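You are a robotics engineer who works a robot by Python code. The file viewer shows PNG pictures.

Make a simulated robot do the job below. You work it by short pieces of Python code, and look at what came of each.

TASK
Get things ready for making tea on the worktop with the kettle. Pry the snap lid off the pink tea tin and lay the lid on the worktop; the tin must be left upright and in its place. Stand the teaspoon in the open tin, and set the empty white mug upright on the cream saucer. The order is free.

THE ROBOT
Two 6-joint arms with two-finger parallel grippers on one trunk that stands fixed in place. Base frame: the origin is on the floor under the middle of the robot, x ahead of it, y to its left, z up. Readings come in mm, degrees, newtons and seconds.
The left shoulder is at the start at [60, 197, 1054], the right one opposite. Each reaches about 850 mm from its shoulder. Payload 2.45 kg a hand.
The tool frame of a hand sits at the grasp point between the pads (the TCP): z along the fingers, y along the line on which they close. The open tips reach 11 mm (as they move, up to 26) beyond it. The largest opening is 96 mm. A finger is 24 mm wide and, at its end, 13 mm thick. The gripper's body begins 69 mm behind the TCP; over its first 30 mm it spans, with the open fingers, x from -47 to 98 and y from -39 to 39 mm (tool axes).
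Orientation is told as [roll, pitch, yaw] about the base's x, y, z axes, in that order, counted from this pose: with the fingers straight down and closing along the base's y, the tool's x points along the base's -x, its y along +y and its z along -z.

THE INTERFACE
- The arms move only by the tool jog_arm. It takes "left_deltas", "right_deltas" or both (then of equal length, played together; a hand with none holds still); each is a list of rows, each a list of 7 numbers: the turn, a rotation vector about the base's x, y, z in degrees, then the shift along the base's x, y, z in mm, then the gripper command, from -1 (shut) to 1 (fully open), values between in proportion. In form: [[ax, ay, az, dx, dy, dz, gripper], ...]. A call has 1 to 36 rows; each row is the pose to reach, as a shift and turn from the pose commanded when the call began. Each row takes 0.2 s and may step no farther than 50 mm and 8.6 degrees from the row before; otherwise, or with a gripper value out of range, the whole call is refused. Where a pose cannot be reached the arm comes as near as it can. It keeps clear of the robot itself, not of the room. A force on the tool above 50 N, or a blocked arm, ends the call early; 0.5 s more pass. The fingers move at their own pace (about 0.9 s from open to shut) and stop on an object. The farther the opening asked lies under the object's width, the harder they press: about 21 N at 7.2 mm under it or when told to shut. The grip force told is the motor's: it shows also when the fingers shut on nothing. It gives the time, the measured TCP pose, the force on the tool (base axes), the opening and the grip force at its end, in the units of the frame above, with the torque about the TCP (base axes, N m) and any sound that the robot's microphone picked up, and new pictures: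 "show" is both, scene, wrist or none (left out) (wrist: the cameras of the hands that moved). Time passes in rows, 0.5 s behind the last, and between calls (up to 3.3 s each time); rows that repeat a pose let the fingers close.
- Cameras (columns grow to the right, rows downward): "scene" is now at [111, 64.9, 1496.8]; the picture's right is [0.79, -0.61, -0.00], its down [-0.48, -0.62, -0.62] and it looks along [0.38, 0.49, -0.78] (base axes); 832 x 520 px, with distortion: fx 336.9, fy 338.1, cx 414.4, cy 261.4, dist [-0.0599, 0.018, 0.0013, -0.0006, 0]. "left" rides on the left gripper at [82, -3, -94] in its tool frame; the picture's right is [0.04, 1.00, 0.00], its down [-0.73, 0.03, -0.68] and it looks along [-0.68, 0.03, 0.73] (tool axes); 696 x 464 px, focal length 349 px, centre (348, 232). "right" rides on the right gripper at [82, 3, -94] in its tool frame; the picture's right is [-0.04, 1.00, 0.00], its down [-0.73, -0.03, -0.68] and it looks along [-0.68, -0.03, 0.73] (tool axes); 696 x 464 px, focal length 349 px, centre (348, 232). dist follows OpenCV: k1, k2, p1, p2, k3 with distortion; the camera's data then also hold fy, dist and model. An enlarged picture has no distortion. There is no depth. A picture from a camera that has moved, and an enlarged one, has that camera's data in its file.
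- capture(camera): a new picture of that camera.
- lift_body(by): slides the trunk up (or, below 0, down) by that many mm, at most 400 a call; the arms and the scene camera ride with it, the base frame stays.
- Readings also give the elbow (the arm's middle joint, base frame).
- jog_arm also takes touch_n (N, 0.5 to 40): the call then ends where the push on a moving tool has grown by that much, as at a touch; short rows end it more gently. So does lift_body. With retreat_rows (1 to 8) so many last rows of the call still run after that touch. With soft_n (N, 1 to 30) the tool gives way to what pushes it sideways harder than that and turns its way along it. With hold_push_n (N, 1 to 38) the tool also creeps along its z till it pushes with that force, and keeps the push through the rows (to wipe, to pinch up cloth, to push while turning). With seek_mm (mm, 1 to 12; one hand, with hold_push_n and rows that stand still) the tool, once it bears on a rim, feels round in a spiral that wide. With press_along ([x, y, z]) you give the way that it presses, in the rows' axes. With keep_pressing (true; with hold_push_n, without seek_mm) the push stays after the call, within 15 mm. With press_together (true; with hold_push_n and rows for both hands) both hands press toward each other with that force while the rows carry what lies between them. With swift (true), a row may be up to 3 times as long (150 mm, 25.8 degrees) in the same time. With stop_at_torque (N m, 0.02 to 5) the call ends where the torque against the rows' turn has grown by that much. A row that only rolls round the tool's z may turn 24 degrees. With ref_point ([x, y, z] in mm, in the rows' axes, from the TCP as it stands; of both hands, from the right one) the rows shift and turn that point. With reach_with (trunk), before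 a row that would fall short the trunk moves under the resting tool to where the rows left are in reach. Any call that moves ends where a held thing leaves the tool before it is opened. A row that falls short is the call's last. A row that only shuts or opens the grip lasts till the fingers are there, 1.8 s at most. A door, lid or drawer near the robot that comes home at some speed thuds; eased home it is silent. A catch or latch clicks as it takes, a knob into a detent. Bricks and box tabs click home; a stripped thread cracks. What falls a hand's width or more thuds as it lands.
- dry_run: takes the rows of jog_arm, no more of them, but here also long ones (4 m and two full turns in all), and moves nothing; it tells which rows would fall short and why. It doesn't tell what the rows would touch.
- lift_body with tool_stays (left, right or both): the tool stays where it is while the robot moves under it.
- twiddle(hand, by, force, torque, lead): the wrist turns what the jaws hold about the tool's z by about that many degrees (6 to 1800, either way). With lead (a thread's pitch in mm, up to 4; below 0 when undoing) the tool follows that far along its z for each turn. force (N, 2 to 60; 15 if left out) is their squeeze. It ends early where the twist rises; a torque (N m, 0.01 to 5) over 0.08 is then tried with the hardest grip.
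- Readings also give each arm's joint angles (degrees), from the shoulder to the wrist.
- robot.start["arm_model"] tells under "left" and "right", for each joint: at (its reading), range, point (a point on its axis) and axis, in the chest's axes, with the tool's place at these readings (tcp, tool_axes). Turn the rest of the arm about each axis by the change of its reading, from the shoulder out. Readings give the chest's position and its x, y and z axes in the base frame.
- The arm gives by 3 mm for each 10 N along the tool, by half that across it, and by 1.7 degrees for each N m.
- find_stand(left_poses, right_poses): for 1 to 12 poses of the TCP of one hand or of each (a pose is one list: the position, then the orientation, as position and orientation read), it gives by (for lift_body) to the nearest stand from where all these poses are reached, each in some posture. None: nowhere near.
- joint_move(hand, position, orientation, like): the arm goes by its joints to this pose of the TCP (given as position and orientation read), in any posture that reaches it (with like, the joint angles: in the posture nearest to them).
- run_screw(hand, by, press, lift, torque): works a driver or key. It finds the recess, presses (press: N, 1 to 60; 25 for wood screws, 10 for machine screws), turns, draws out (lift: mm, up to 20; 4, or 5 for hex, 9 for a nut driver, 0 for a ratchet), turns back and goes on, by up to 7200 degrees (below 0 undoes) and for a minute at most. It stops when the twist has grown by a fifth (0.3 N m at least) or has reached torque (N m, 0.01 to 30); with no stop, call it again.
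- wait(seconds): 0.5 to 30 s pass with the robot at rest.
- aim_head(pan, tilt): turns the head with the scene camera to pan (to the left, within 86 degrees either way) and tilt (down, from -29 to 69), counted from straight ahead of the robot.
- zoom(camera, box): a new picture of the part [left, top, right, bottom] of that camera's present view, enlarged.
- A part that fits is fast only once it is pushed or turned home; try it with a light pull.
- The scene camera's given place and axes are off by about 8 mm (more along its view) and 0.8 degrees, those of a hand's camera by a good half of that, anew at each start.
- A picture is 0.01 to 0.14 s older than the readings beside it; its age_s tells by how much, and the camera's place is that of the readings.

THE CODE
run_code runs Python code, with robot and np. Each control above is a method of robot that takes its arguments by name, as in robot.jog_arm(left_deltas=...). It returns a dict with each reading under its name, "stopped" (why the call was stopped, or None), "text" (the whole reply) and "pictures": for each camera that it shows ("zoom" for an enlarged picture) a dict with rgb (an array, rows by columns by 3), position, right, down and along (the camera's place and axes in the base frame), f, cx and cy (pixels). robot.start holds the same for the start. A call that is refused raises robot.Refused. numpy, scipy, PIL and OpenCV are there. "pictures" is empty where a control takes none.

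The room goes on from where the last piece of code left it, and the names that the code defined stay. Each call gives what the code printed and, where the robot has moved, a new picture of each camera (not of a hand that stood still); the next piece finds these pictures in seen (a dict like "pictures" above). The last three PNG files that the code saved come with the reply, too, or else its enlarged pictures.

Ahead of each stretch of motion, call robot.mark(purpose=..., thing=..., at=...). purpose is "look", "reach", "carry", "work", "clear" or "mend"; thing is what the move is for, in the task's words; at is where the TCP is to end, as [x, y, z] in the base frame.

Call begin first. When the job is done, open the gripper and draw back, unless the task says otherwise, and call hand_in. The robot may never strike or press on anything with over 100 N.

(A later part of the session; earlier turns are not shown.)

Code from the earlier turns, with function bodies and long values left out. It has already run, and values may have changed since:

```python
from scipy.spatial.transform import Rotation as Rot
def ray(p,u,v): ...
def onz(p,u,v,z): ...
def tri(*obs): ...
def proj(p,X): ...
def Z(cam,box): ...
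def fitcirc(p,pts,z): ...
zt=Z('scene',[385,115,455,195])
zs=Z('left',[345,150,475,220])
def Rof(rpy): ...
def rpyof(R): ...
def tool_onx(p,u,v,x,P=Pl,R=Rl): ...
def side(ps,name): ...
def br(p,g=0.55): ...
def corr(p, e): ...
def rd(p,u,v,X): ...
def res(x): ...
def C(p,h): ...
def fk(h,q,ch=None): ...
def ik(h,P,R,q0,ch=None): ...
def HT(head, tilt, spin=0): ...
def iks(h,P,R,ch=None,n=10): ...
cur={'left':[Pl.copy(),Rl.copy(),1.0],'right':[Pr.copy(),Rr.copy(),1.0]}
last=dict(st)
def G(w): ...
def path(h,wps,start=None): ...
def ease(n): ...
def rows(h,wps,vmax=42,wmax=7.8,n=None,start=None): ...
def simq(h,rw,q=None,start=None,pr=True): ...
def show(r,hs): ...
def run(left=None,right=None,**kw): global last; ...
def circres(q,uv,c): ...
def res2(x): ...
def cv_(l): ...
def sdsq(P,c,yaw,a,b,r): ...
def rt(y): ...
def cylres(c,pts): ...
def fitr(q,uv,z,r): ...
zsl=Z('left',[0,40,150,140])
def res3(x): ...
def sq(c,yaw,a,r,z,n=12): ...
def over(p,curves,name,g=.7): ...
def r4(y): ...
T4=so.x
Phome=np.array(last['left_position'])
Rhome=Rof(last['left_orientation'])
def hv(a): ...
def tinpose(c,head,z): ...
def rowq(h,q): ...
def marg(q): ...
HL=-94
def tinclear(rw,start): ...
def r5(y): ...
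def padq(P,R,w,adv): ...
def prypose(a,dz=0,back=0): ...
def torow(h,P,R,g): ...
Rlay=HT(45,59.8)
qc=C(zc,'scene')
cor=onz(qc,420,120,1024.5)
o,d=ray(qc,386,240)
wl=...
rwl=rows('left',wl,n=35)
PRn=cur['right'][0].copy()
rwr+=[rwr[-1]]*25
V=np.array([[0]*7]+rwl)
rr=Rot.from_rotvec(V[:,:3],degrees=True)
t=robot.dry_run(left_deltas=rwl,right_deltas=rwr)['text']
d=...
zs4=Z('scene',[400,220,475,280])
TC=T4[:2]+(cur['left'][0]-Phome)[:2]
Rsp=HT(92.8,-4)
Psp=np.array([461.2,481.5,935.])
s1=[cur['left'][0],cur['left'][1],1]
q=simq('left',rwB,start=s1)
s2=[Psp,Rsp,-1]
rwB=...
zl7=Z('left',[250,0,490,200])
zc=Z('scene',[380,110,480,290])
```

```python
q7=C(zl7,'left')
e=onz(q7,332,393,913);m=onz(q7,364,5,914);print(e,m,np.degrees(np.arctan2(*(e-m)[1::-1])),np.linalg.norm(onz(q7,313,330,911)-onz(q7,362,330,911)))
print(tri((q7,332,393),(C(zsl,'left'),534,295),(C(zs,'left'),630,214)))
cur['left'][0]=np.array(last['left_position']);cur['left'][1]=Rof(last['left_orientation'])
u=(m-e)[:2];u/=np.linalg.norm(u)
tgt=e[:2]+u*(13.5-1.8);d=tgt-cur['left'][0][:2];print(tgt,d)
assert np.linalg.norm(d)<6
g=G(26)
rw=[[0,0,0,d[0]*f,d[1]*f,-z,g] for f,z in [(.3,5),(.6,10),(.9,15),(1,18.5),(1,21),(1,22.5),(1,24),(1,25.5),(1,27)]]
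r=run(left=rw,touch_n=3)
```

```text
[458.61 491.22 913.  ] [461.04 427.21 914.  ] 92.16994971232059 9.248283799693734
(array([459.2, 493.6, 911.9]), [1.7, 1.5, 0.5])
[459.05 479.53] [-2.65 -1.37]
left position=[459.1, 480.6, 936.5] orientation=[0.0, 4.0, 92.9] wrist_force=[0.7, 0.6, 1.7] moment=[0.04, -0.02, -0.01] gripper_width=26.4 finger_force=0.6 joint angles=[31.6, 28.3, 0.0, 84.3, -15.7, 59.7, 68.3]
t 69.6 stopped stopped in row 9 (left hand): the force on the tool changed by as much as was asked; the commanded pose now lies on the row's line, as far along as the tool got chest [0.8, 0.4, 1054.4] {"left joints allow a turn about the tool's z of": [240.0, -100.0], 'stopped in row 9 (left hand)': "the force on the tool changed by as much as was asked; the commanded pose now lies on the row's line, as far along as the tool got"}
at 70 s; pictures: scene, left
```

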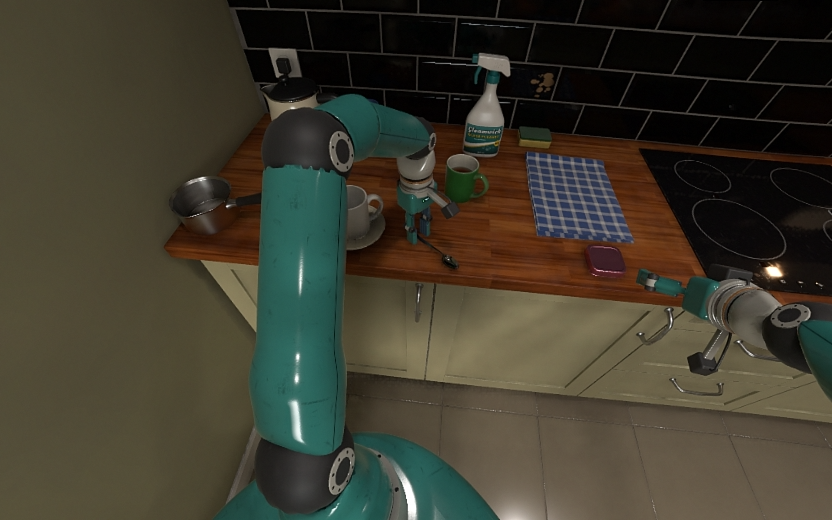

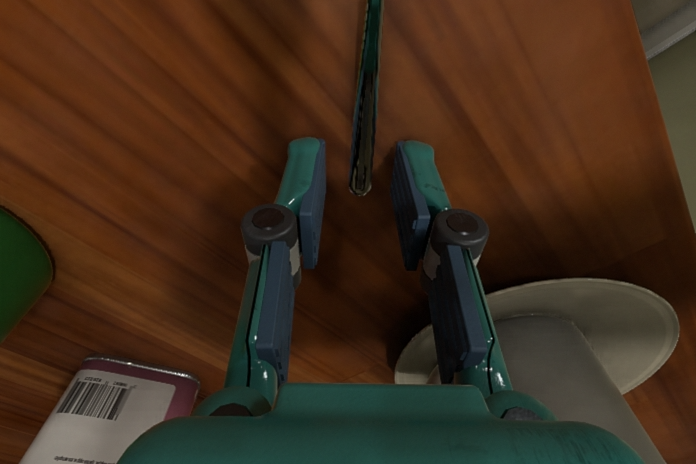

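```python
r=run(left=[[0,0,0,0,0,0,-1]])
Pgs=np.array(r['left_position']);Rgs=Rof(r['left_orientation'])
zg0=Z('left',[250,0,490,220])
if 5<r['left_gripper_width']<13:
    robot.mark(purpose='carry',thing='teaspoon',at=[605,660,1048])
    r=run(left=rows('left',[(cur['left'][0]+[0,0,40],cur['left'][1],-1)],n=5))
zg1=Z('left',[250,0,490,220]);zc=Z('scene',[390,190,490,280])
```

```text
left position=[458.5, 479.8, 937.5] orientation=[0.0, 3.9, 92.9] wrist_force=[-0.3, -0.2, 4.1] moment=[0.04, 0.01, -0.04] gripper_width=0.0 finger_force=15.4 joint angles=[31.6, 28.2, 0.0, 84.3, -15.8, 59.7, 68.4]
t 70.3 stopped None chest [0.6, 0.3, 1054.5] {'left_mean force': [0.62, -0.02, 2.04], 'right_mean force': [0.16, 0.07, 0.08], "left joints allow a turn about the tool's z of": [240.0, -100.0]}
at 70 s; pictures: scene, left, 118_zoom.png, 119_zoom.png, 120_zoom.png
```

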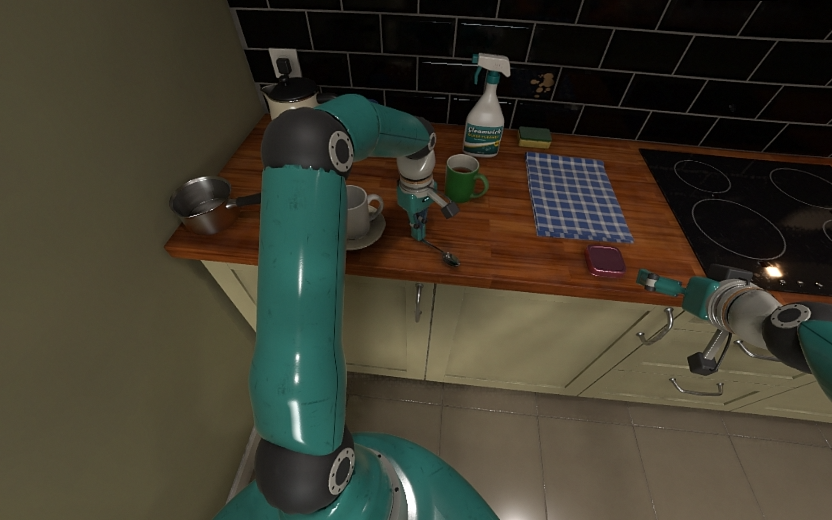

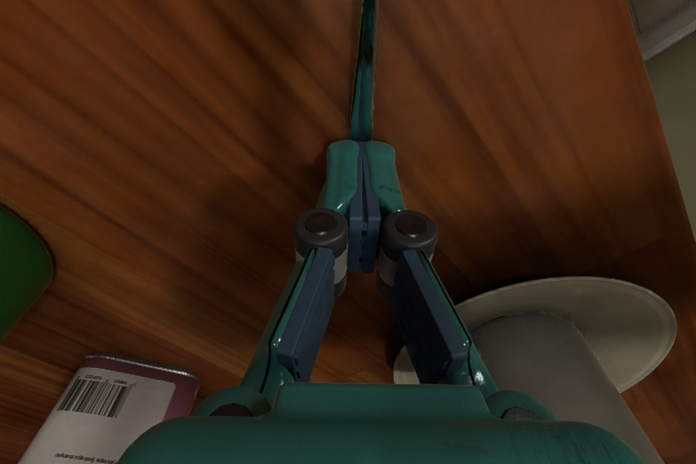

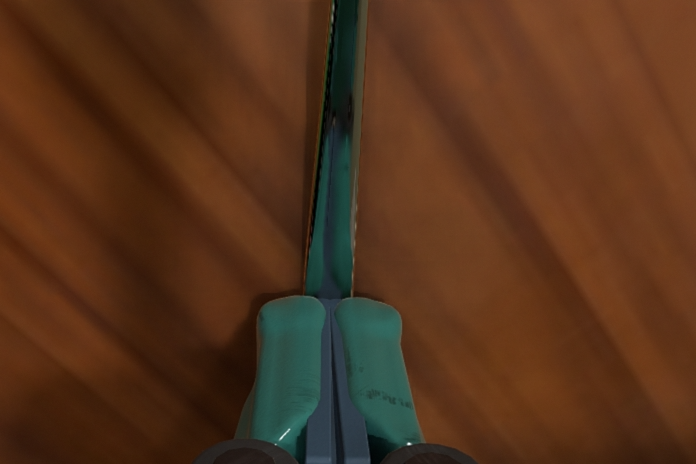

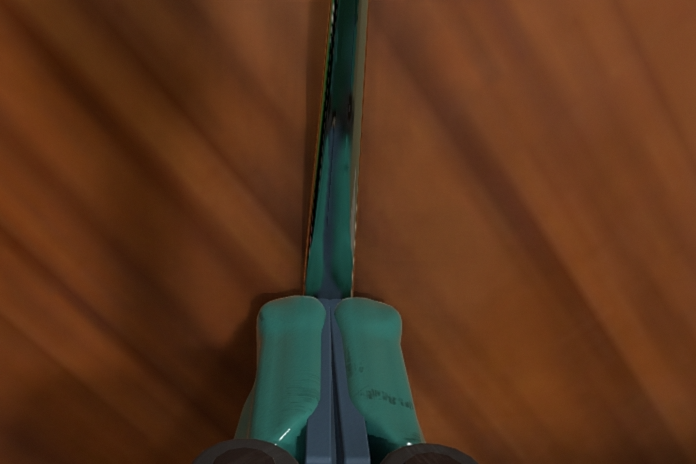

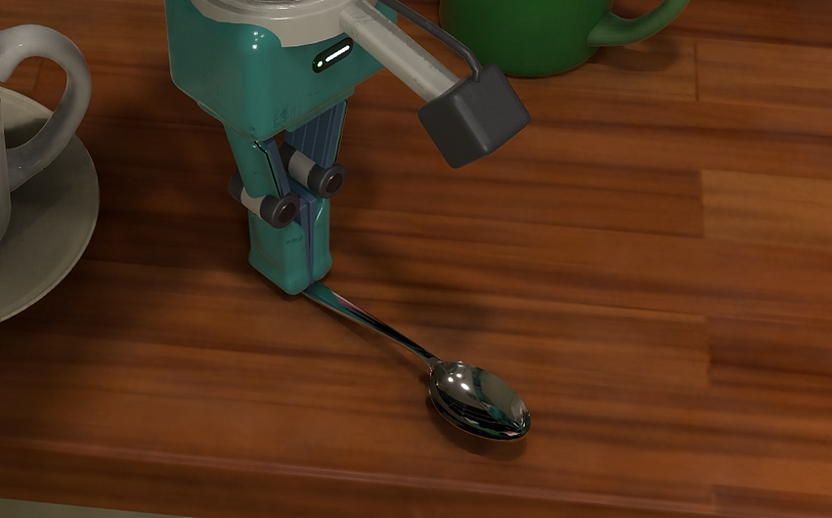

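```python
A0=np.array([459,493.]);ud=np.array([5.5,-140]);ud=ud/np.linalg.norm(ud);nn=np.array([-ud[1],ud[0]])
def onpl(p,u,v):
    o,d=ray(p,u,v);X=o+d*((A0-o[:2])@nn)/(d[:2]@nn);return round(float((X[:2]-A0)@ud)),round(float(X[2]),1)
print([onpl(C(zs,'left'),*a) for a in [(57,240),(150,233),(248,241),(270,245),(350,238),(430,226.5),(510,216),(580,213),(625,215)]])
print([onpl(C(zsl,'left'),*a) for a in [(0,213),(100,217),(200,226),(300,238),(400,255),(480,277),(530,295)]])
q=C(zs4,'scene');print('widths',[np.linalg.norm(onz(q7,a,v,914)-onz(q7,b,v,914)).round(1) for a,b,v in [(349,381,5),(337,375,100),(324,370,200)]],[onz(q7,360,v,914)[1].round() for v in (5,100,200)])
for tl in (-20,-30,-40):
    print(tl,ik('left',np.array([461,450,932.]),HT(92.5,tl),last['left_joint angles']))
for hh,tl in ((45,40),(55,45),(60,50)):
    print(hh,tl,ik('left',np.r_[TC,1035.],HT(hh,tl),[28,44,0,60,-60,40,70]))
```

```text
[(139, 922.0), (117, 919.4), (94, 923.0), (89, 924.7), (69, 922.1), (49, 917.6), (29, 913.5), (12, 912.4), (1, 913.4)]
[(44, 915.6), (37, 913.8), (29, 912.5), (20, 911.5), (11, 911.1), (3, 911.7), (-2, 912.7)]
widths [np.float64(4.7), np.float64(5.9), np.float64(7.7)] [np.float64(427.0), np.float64(440.0), np.float64(454.0)]
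-20 (array([35.02, 32.01,  0.  , 79.39,  0.46, 67.86, 57.16]), 3.572395490344758e-11)
-30 (array([38.68, 36.23,  0.  , 72.59,  8.75, 76.6 , 51.17]), 5.327137219487046e-13)
-40 (array([41.92, 41.27,  0.  , 65.33, 15.82, 85.96, 47.42]), 3.326331250808873e-13)
45 40 (array([ 33.96,  38.81,   0.  ,  52.5 , -30.23,  39.21,  20.46]), 4.905829995449828e-13)
55 45 (array([ 31.33,  37.88,   0.  ,  58.53, -50.63,  36.61,  47.38]), 2.825842223544552e-13)
60 50 (array([ 29.85,  37.51,   0.  ,  63.16, -66.91,  36.03,  66.68]), 2.292314977569102e-13)
at 70 s; pictures: none, as the robot has not moved
```

```python
cur['left'][0]=np.array(last['left_position']);cur['left'][1]=Rof(last['left_orientation'])
Rsp=HT(92.5,-14)
Psp=np.r_[np.array([458.8,492.3])+ud*49-26*Rsp[:2,2],937.6]
robot.mark(purpose='mend',thing='teaspoon',at=Psp.tolist())
P0=cur['left'][0].copy();Ra=cur['left'][1].copy();g=G(24)
rw=[torow('left',P0+[0,0,3],Ra,g),torow('left',P0+[0,0,6],Ra,g),torow('left',P0+[0,-1,8],Ra,g)]
for f,z in [(.12,946),(.35,946),(.62,945),(.85,943.5),(1,941.5)]:
    rw.append(torow('left',np.r_[(P0+(Psp-P0)*f)[:2],z],HT(92.5,-4-10*f),g))
r=run(left=rw)
r=run(left=[[0,0,0,0,0,-1.3*i,g] for i in range(1,8)],touch_n=3)
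zg0=Z('left',[250,20,490,260]);zc=Z('scene',[390,190,490,280])
```

```text
left position=[462.0, 449.8, 940.6] orientation=[0.1, 14.0, 92.6] wrist_force=[-0.5, -1.1, 0.0] moment=[0.0, -0.01, 0.0] gripper_width=24.0 finger_force=0.0 joint angles=[32.3, 29.1, 0.0, 82.8, -5.4, 64.5, 62.2]
t 72.3 stopped None chest [0.9, 0.5, 1054.4] {"left joints allow a turn about the tool's z of": [230.0, -110.0]}
left position=[461.6, 450.9, 938.3] orientation=[0.1, 14.0, 92.6] wrist_force=[-1.3, 0.1, 1.8] moment=[0.01, -0.04, -0.01] gripper_width=23.6 finger_force=0.2 joint angles=[32.4, 29.3, 0.0, 82.9, -5.4, 64.2, 62.1]
t 73.6 stopped stopped in row 4 (left hand): the force on the tool changed by as much as was asked; the commanded pose now lies on the row's line, as far along as the tool got chest [0.7, 0.4, 1054.4] {"left joints allow a turn about the tool's z of": [230.0, -110.0], 'stopped in row 4 (left hand)': "the force on the tool changed by as much as was asked; the commanded pose now lies on the row's line, as far along as the tool got"}
at 74 s; pictures: scene, left, 124_zoom.png, 125_zoom.png
```

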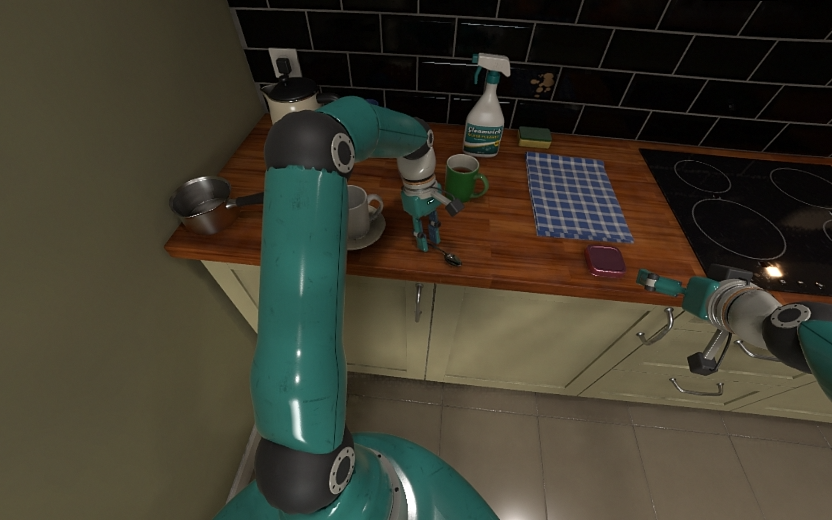

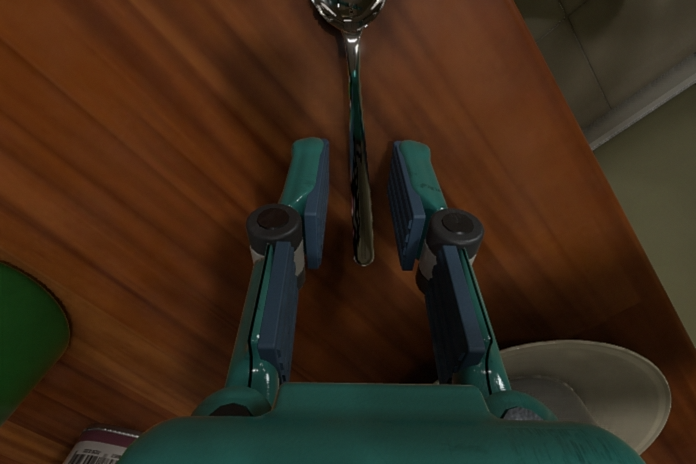

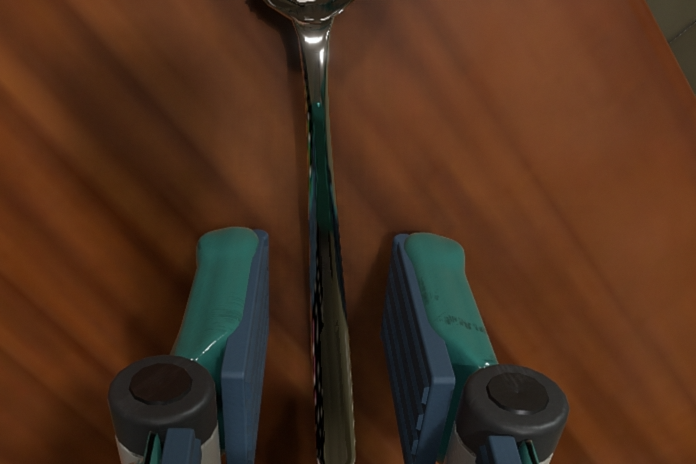

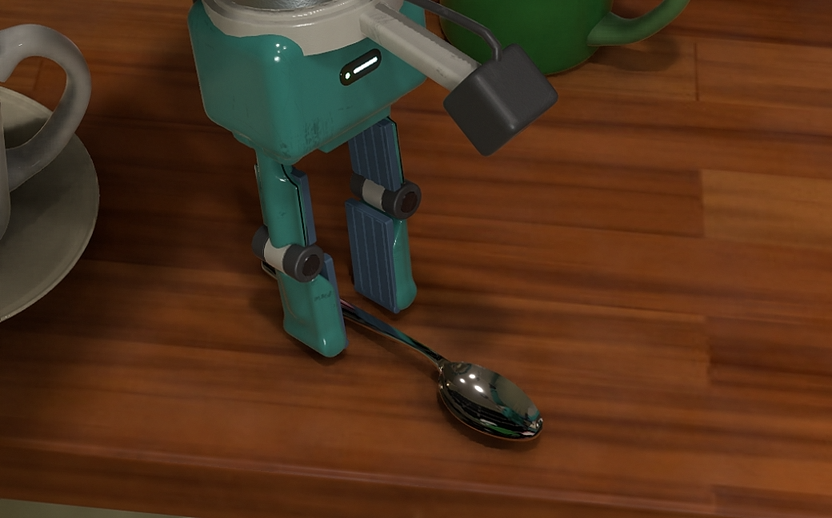

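```python
r=run(left=[[0,0,2,.3,0,-.5,-1],[0,0,3,.5,0,-.8,-1],[0,0,3,.5,0,-.8,-1]])
Pgs=np.array(r['left_position']);Rgs=Rof(r['left_orientation'])
zg0=Z('left',[200,0,520,300]);zc0=Z('scene',[390,190,490,280])
if 1.5<r['left_gripper_width']<13:
    robot.mark(purpose='carry',thing='teaspoon',at=[595,665,1048])
    r=run(left=rows('left',[(cur['left'][0]+[0,0,35],cur['left'][1],-1)],n=5))
zg1=Z('left',[200,0,520,300]);zc=Z('scene',[390,190,490,280])
side([br(zg0,.7),br(zg1,.7)],'a.png');side([br(zc0,.7),br(zc,.7)],'b.png')
```

```text
left position=[461.1, 449.7, 939.0] orientation=[0.1, 13.9, 95.2] wrist_force=[0.4, 0.1, 0.4] moment=[-0.01, 0.02, 0.0] gripper_width=8.2 finger_force=20.8 joint angles=[32.5, 28.7, 0.0, 83.9, -5.1, 63.1, 64.6]
t 74.2 stopped None chest [0.8, 0.5, 1054.4] {"left joints allow a turn about the tool's z of": [230.0, -100.0]}
left position=[460.5, 451.1, 973.0] orientation=[0.1, 13.9, 95.2] wrist_force=[-0.5, -0.3, -0.4] moment=[-0.01, 0.0, 0.02] gripper_width=8.2 finger_force=21.1 joint angles=[31.4, 26.4, 0.0, 80.9, -5.0, 68.5, 65.3]
t 75.5 stopped None chest [0.9, 0.5, 1054.4] {"left joints allow a turn about the tool's z of": [230.0, -100.0]}
at 76 s; pictures: scene, left, a.png, b.png
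```

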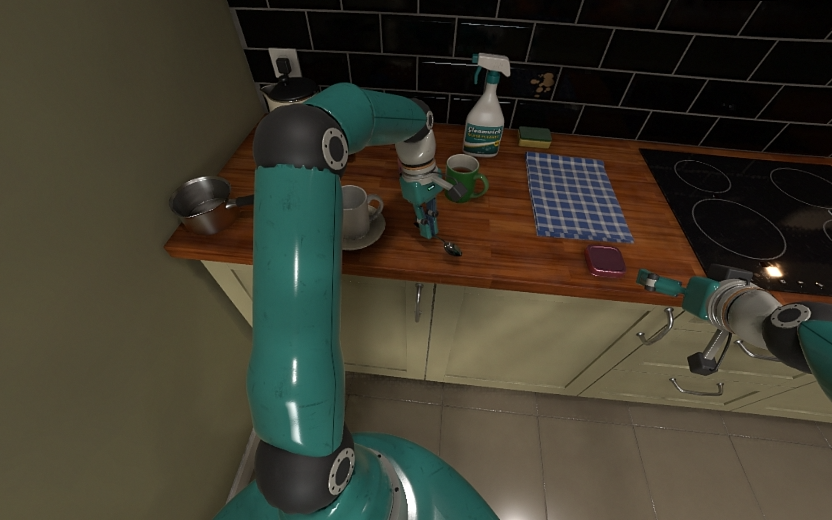

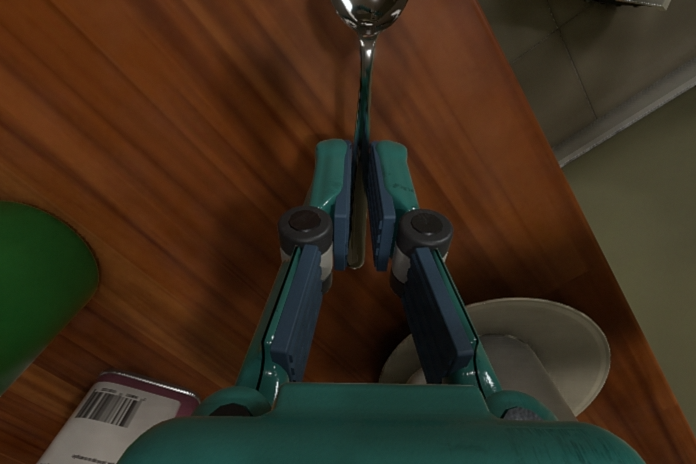

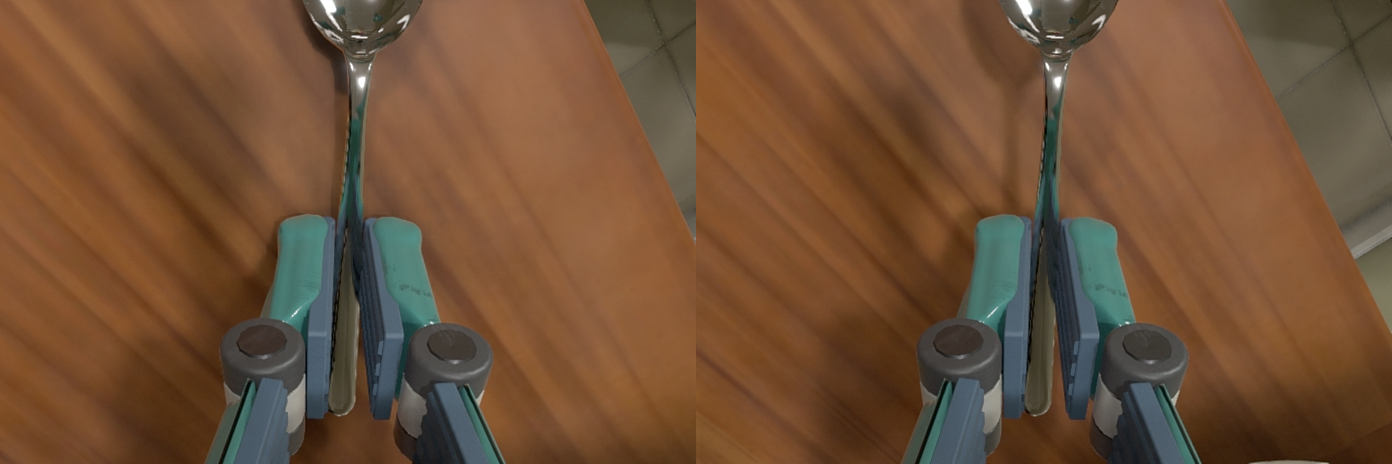

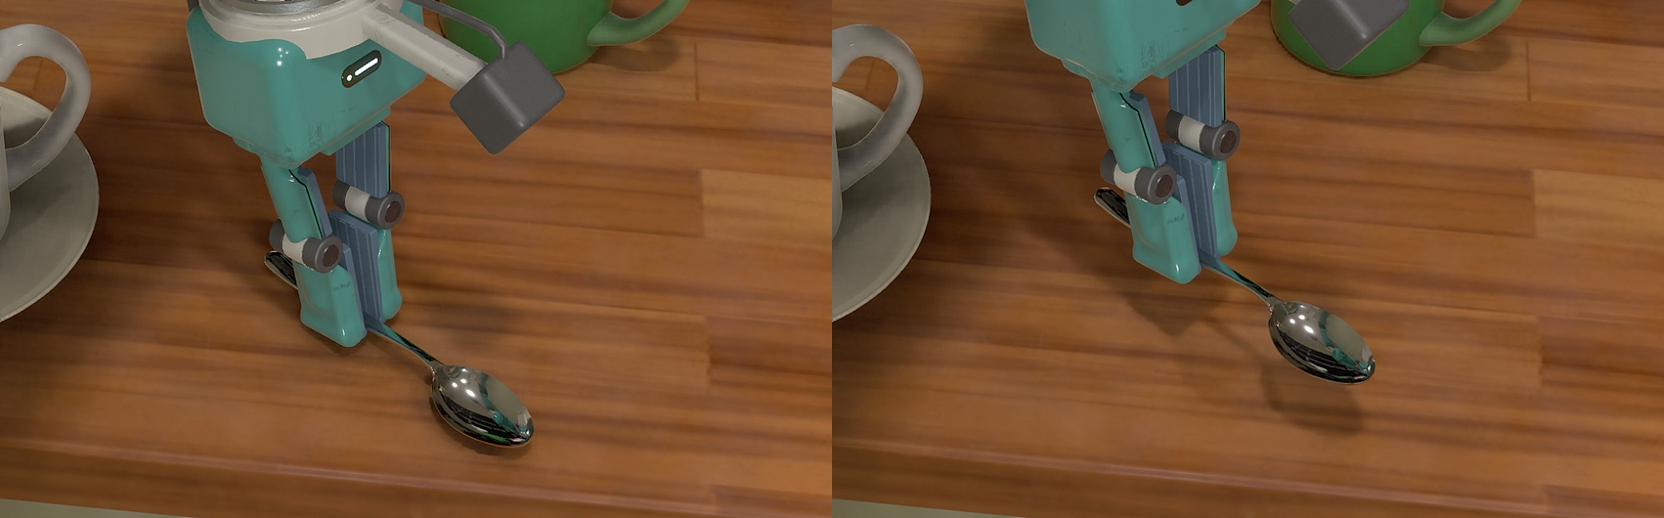

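```python
P=np.array(last['left_position']);R=Rof(last['left_orientation']);cur['left'][0]=P.copy();cur['left'][1]=R.copy()
def tool_ony(p,u,v,P,R):
    o,d=ray(p,u,v);o=R.T@(o-P);d=R.T@d;return o-d*o[1]/d[1]
print(tool_ony(C(zc,'scene'),538,373,P,R),tool_ony(C(zc,'scene'),265,190,P,R))
nk,er=tri((C(zc,'scene'),1275-832,300),(C(zg1,'left'),1056-696,57));en,er2=tri((C(zc,'scene'),267,191),(C(zg1,'left'),1037-696,414));print(R.T@(nk-P),er,R.T@(en-P),er2)
tipT=Rgs.T@(onz(C(zc0,'scene'),528,436,921)-Pgs);endT=Rgs.T@(onz(C(zg0,'left'),342,415,913)-Pgs);print(tipT,endT)
Rin=HT(66,68);axs=Rin@(tipT-endT);axs/=np.linalg.norm(axs);print('lean',np.degrees(np.arccos(-axs[2])))
tipA=np.r_[TC+10*hv(70.5),1045];Pin=tipA-Rin@tipT;print(Pin)
rwC=rows('left',[(P+[4,14,70],HT(90,-4),-1),([505,540,1125],HT(75,35),-1),(Pin+[-10,-14,12],HT(66,65),-1),(Pin,Rin,-1)],vmax=28,wmax=7)
for a in rwC: print((P+a[3:6]+Rot.from_rotvec(a[:3],degrees=True).as_matrix()@R@tipT).round(0),end=' ')
t=robot.dry_run(left_deltas=rwC+[rwC[-1][:5]+[rwC[-1][5]-110,-1]])['text'];print(t)
if t.startswith('every'): r=run(left=rwC)
zg1=Z('left',[200,0,520,300]);zc=Z('scene',[370,80,470,200])
```

```text
[91.74  0.   34.82] [-46.2    0.    10.85]
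[47.59  0.33 21.98] [0.0, 0.0] [-43.05   0.93  10.57] [1.1, 1.1]
[87.63 -2.49 40.22] [-47.05   1.91  15.14]
lean 11.595665769399613
[ 593.77  670.67 1141.31]
[471. 357. 957.] [471. 358. 963.] [470. 360. 972.] [469. 364. 985.] [468. 369. 999.] [ 467.  376. 1010.] [ 467.  386. 1019.] [ 468.  399. 1025.] [ 470.  413. 1030.] [ 474.  430. 1034.] [ 480.  449. 1037.] [ 486.  469. 1039.] [ 494.  490. 1042.] [ 505.  515. 1044.] [ 520.  544. 1047.] [ 537.  575. 1050.] [ 556.  606. 1054.] [ 572.  633. 1056.] [ 583.  651. 1057.] [ 590.  662. 1055.] [ 595.  669. 1050.] [ 597.  673. 1046.] [ 598.  674. 1045.] every row is in reach
left position=[595.7, 669.7, 1140.4] orientation=[-0.6, -67.7, 66.4] wrist_force=[0.6, 0.2, -0.9] moment=[-0.02, -0.04, 0.01] gripper_width=8.2 finger_force=20.6 joint angles=[25.0, 32.3, 0.0, 65.6, -92.9, 42.5, 89.6]
t 80.4 stopped None chest [1.1, 0.5, 1054.4] {"left joints allow a turn about the tool's z of": [260.0, -80.0]}
at 80 s; pictures: scene, left, 136_zoom.png, 137_zoom.png
```

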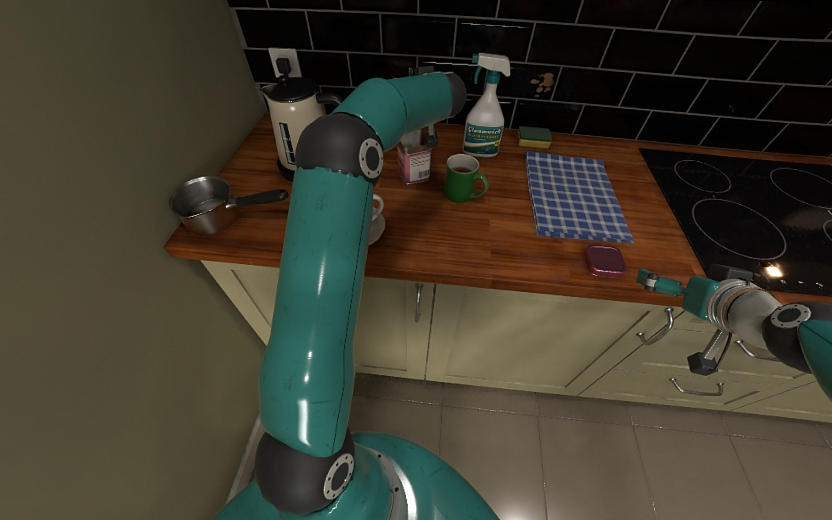

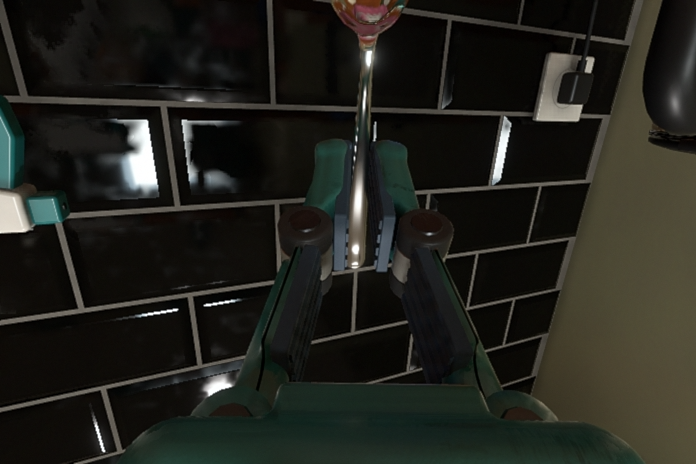

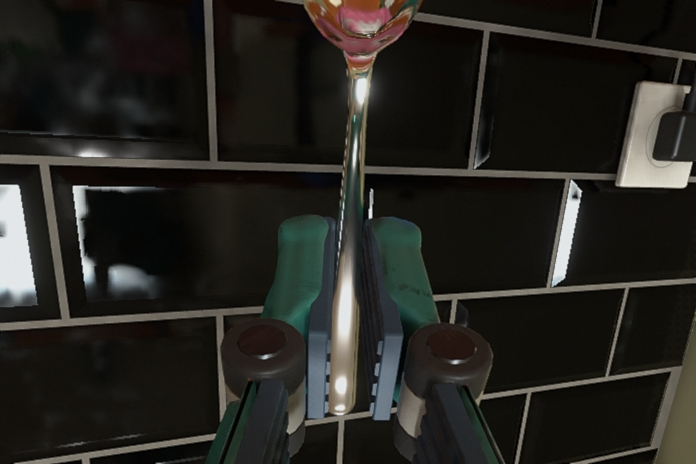

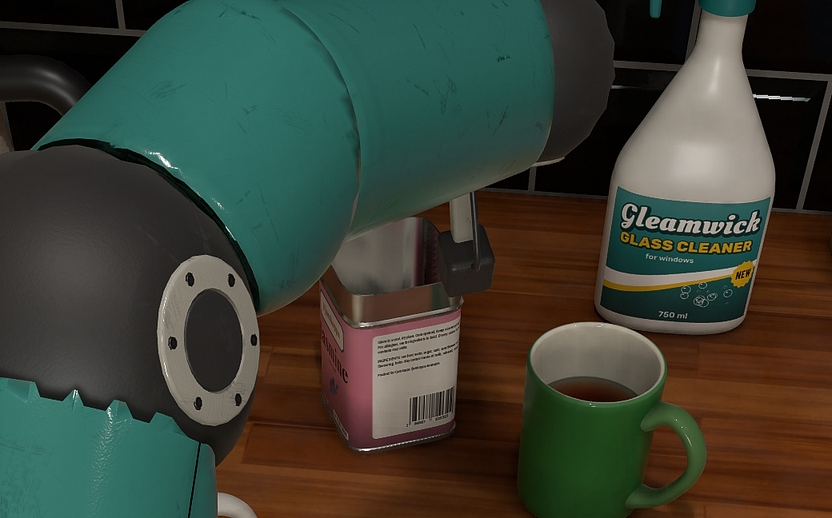

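```python
cur['left'][0]=np.array(last['left_position']);cur['left'][1]=Rof(last['left_orientation'])
P1=np.r_[TC+4*hv(70.5),1072]
r=run(left=rows('left',[(P1,Rin,-1)],n=6))
if not r['stopped']:
    dz=r['left_position'][2]-1040
    r=run(left=[[0,0,0,0,0,-dz*i/10,-1] for i in range(1,11)],touch_n=2)
zg1=Z('left',[180,0,540,300]);zc=Z('scene',[370,80,470,200])
```

```text
left position=[593.9, 668.3, 1074.6] orientation=[0.5, -67.8, 65.2] wrist_force=[-0.2, 0.2, -0.7] moment=[0.02, -0.02, 0.01] gripper_width=8.2 finger_force=21.2 joint angles=[27.1, 35.4, 0.0, 73.0, -105.4, 42.3, 105.3]
t 82.0 stopped None chest [0.9, 0.4, 1054.4] {"left joints allow a turn about the tool's z of": [270.0, -60.0]}
left position=[594.7, 667.8, 1038.1] orientation=[0.5, -67.8, 65.2] wrist_force=[-1.0, -0.4, -1.1] moment=[0.03, -0.01, -0.03] gripper_width=8.2 finger_force=20.8 joint angles=[28.4, 38.2, 0.0, 75.0, -111.1, 42.7, 112.5]
t 84.5 stopped None chest [0.9, 0.4, 1054.4] {"left joints allow a turn about the tool's z of": [280.0, -60.0]}
at 84 s; pictures: scene, left, 141_zoom.png, 142_zoom.png
```

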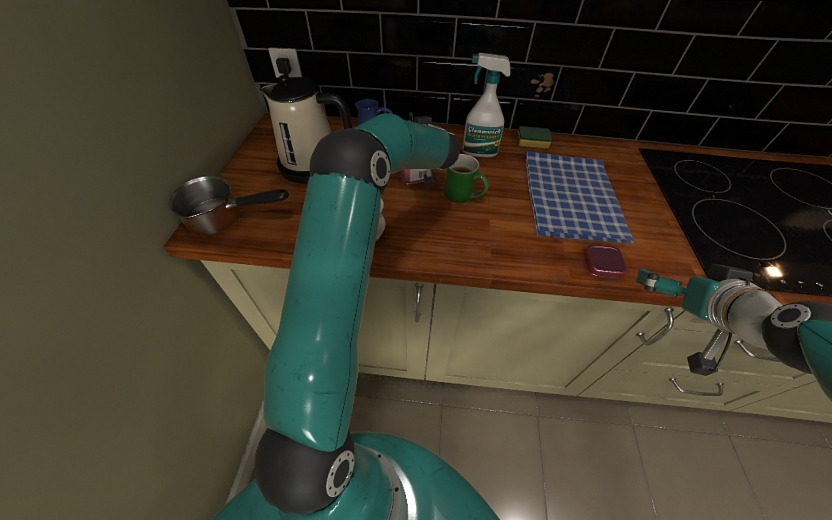

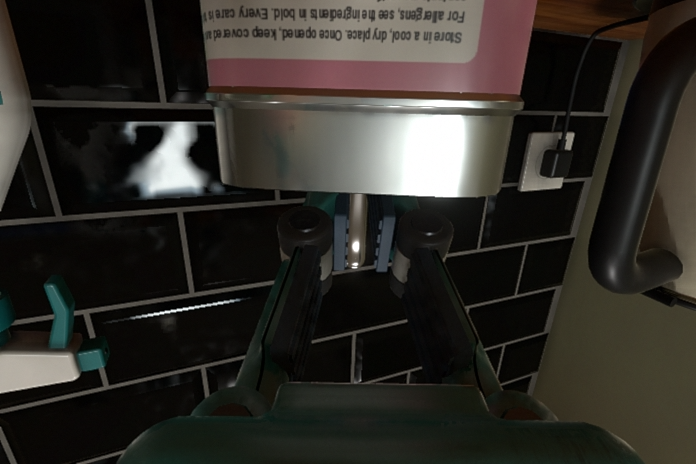

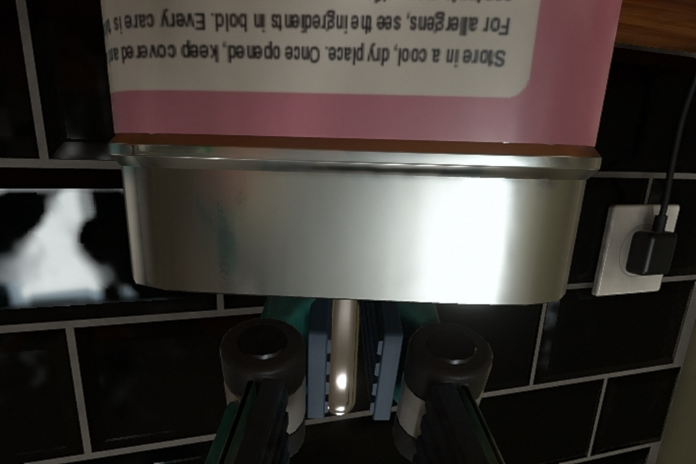

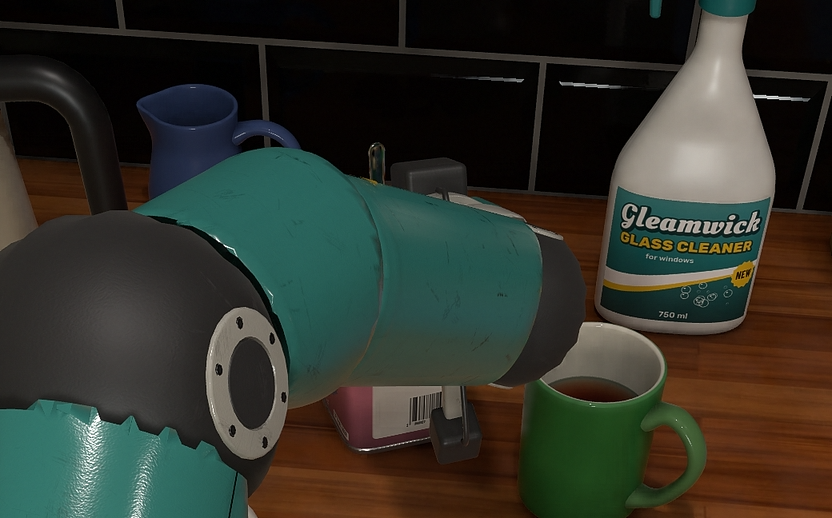

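```python
robot.mark(purpose='clear',thing='teaspoon',at=[400,470,1190])
g=G(19)
r=run(left=[[0,0,0,0,0,0,g]])
zg1=Z('left',[180,0,540,300])
```

```text
left position=[594.7, 667.7, 1038.3] orientation=[0.6, -68.1, 65.5] wrist_force=[0.9, 0.3, -0.6] moment=[0.04, 0.01, 0.0] gripper_width=18.6 finger_force=0.0 joint angles=[28.3, 38.4, 0.0, 74.9, -111.4, 43.2, 112.9]
t 85.1 stopped None chest [0.8, 0.5, 1054.4] {'left_mean force': [0.06, 0.09, 0.04], 'right_mean force': [0.05, -0.17, -0.24], "left joints allow a turn about the tool's z of": [280.0, -60.0]}
at 85 s; pictures: scene, left, 145_zoom.png
```

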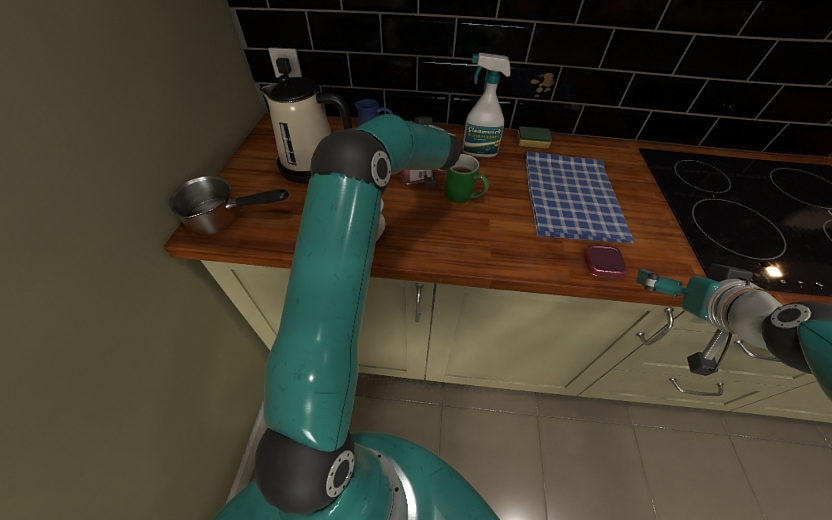

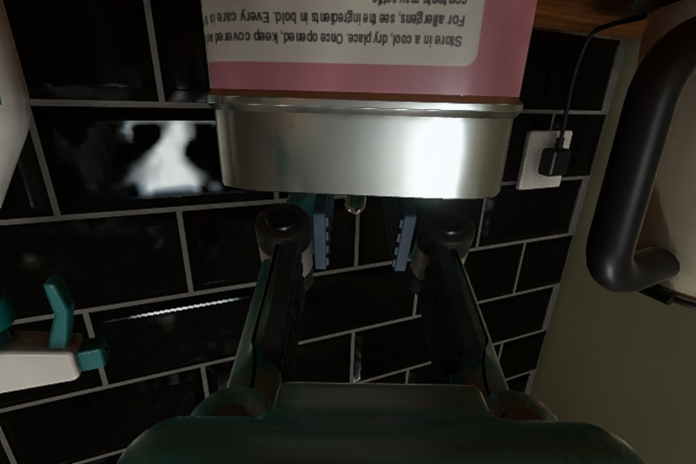

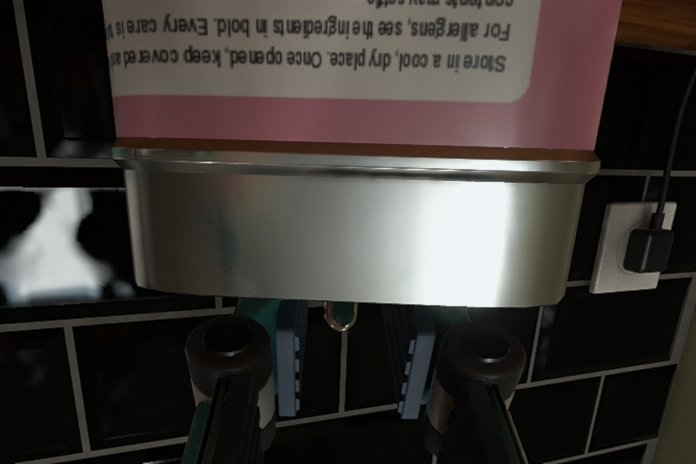

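```python
P=np.array(last['left_position']);cur['left'][0]=P.copy();cur['left'][1]=Rof(last['left_orientation'])
rw=rows('left',[(P+np.r_[-22*hv(66),36],cur['left'][1],G(19)),([530,600,1125],HT(58,54),1),([380,520,1175],HT(34,20),1)],vmax=34)
print([((P+a[3:6]).round(0).tolist(),round(a[6],2)) for a in rw[:7]])
t=robot.dry_run(left_deltas=rw)['text'];print(t)
robot.mark(purpose='clear',thing='teaspoon',at=[380,520,1175])
if t.startswith('every'): r=run(left=rw)
ze1=Z('left',[270,130,450,290]);ze2=Z('scene',[300,100,520,270]);ze3=Z('scene',[520,190,680,310])
```

```text
[([595.0, 666.0, 1042.0], -0.6), ([593.0, 661.0, 1052.0], -0.6), ([589.0, 652.0, 1067.0], -0.6), ([579.0, 639.0, 1086.0], -0.43), ([560.0, 622.0, 1105.0], 0.31), ([537.0, 605.0, 1121.0], 0.94), ([515.0, 590.0, 1133.0], 1.0)]
every row is in reach
left position=[379.5, 520.4, 1173.6] orientation=[-0.2, -19.8, 34.2] wrist_force=[-0.4, -0.3, 0.3] moment=[0.01, 0.0, -0.01] gripper_width=95.7 finger_force=0.1 joint angles=[30.8, -2.8, 0.0, 86.1, -18.1, 66.5, 3.2]
t 88.4 stopped None chest [0.7, 0.3, 1054.4] {"left joints allow a turn about the tool's z of": [170.0, -170.0]}
at 88 s; pictures: scene, left, 149_zoom.png, 150_zoom.png, 151_zoom.png
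```

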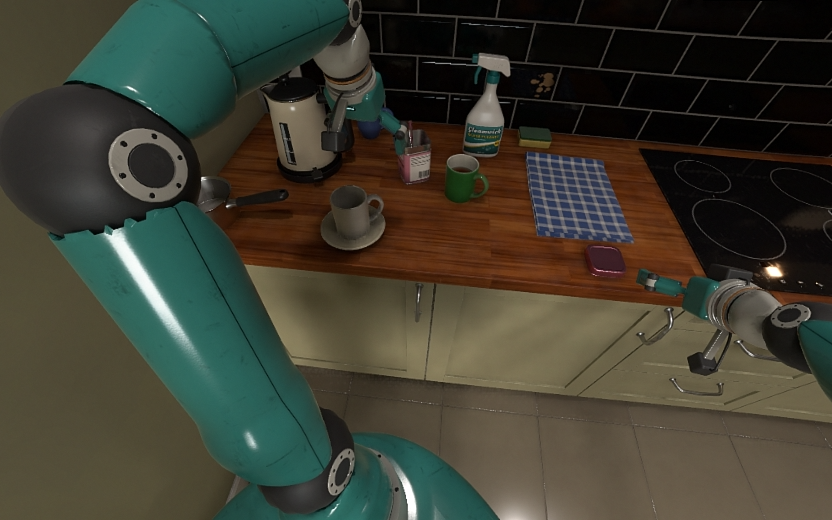

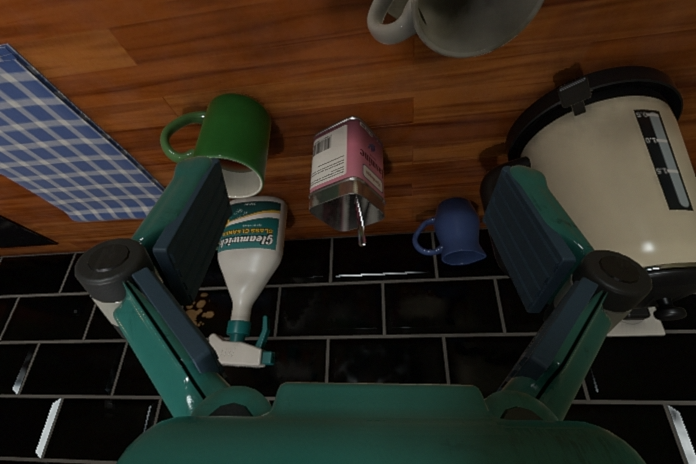

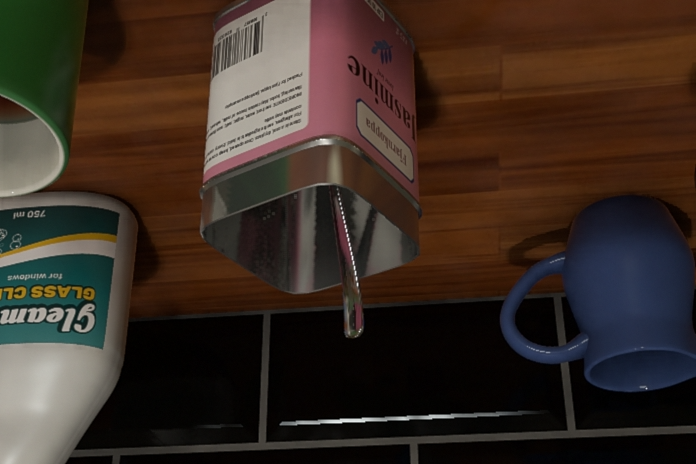

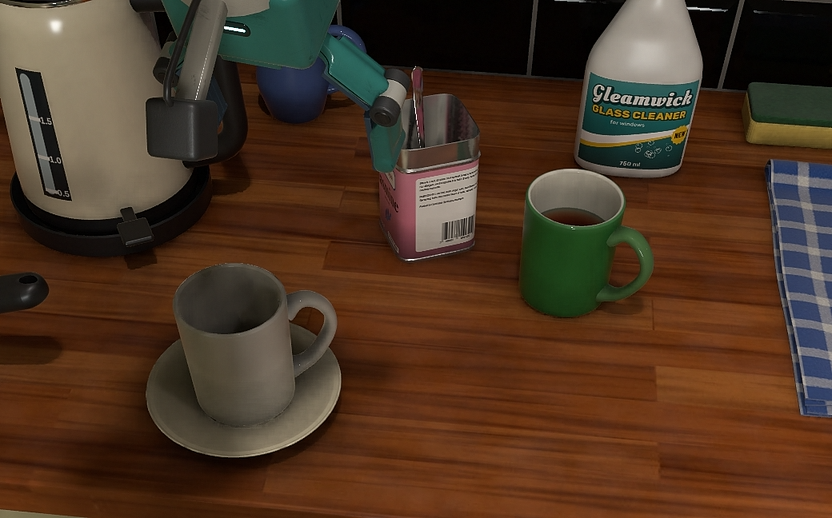

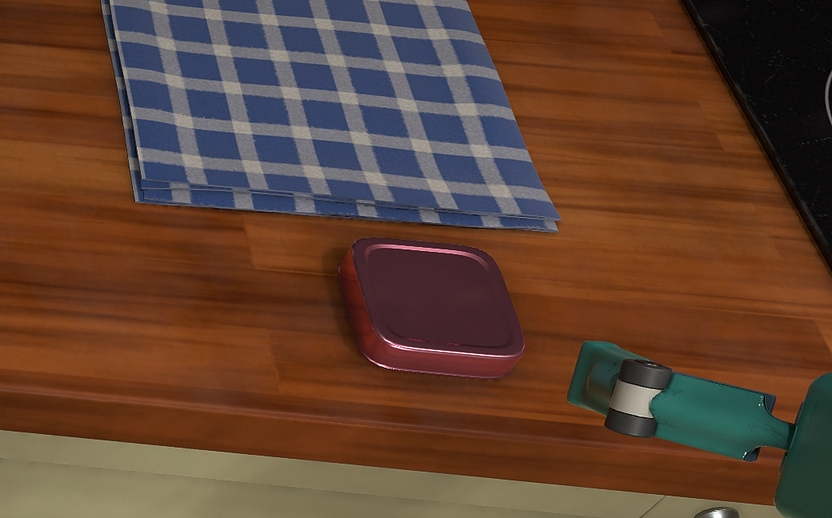

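```python
q=C(ze2,'scene')
print('tin corner now',onz(q,410,263,909),'start',onz(C(zt,'scene'),338,462,909))
print('mug',fitcirc(q,[(174,305),(192,275),(235,263),(272,274),(287,295),(268,323),(225,334),(187,325)],1009.8),'saucer',fitcirc(q,[(146,400),(165,352),(320,340),(341,380),(305,435),(235,457),(175,441)],929))
print('spoon end',tri((q,417,68),(C(ze1,'left'),354,336)))
```

```text
tin corner now [561.06 648.58 909.  ] start [556.95 644.8  909.  ]
mug (array([358.4, 597.4]), np.float64(39.3), 0.8) saucer (array([354.5, 593.4]), np.float64(74.7), 0.4)
spoon end (array([ 621.1,  714.3, 1044.6]), [0.1, 0.1])
at 88 s; pictures: none, as the robot has not moved
```

Request:
hand_in()

```text
Handed in.
```

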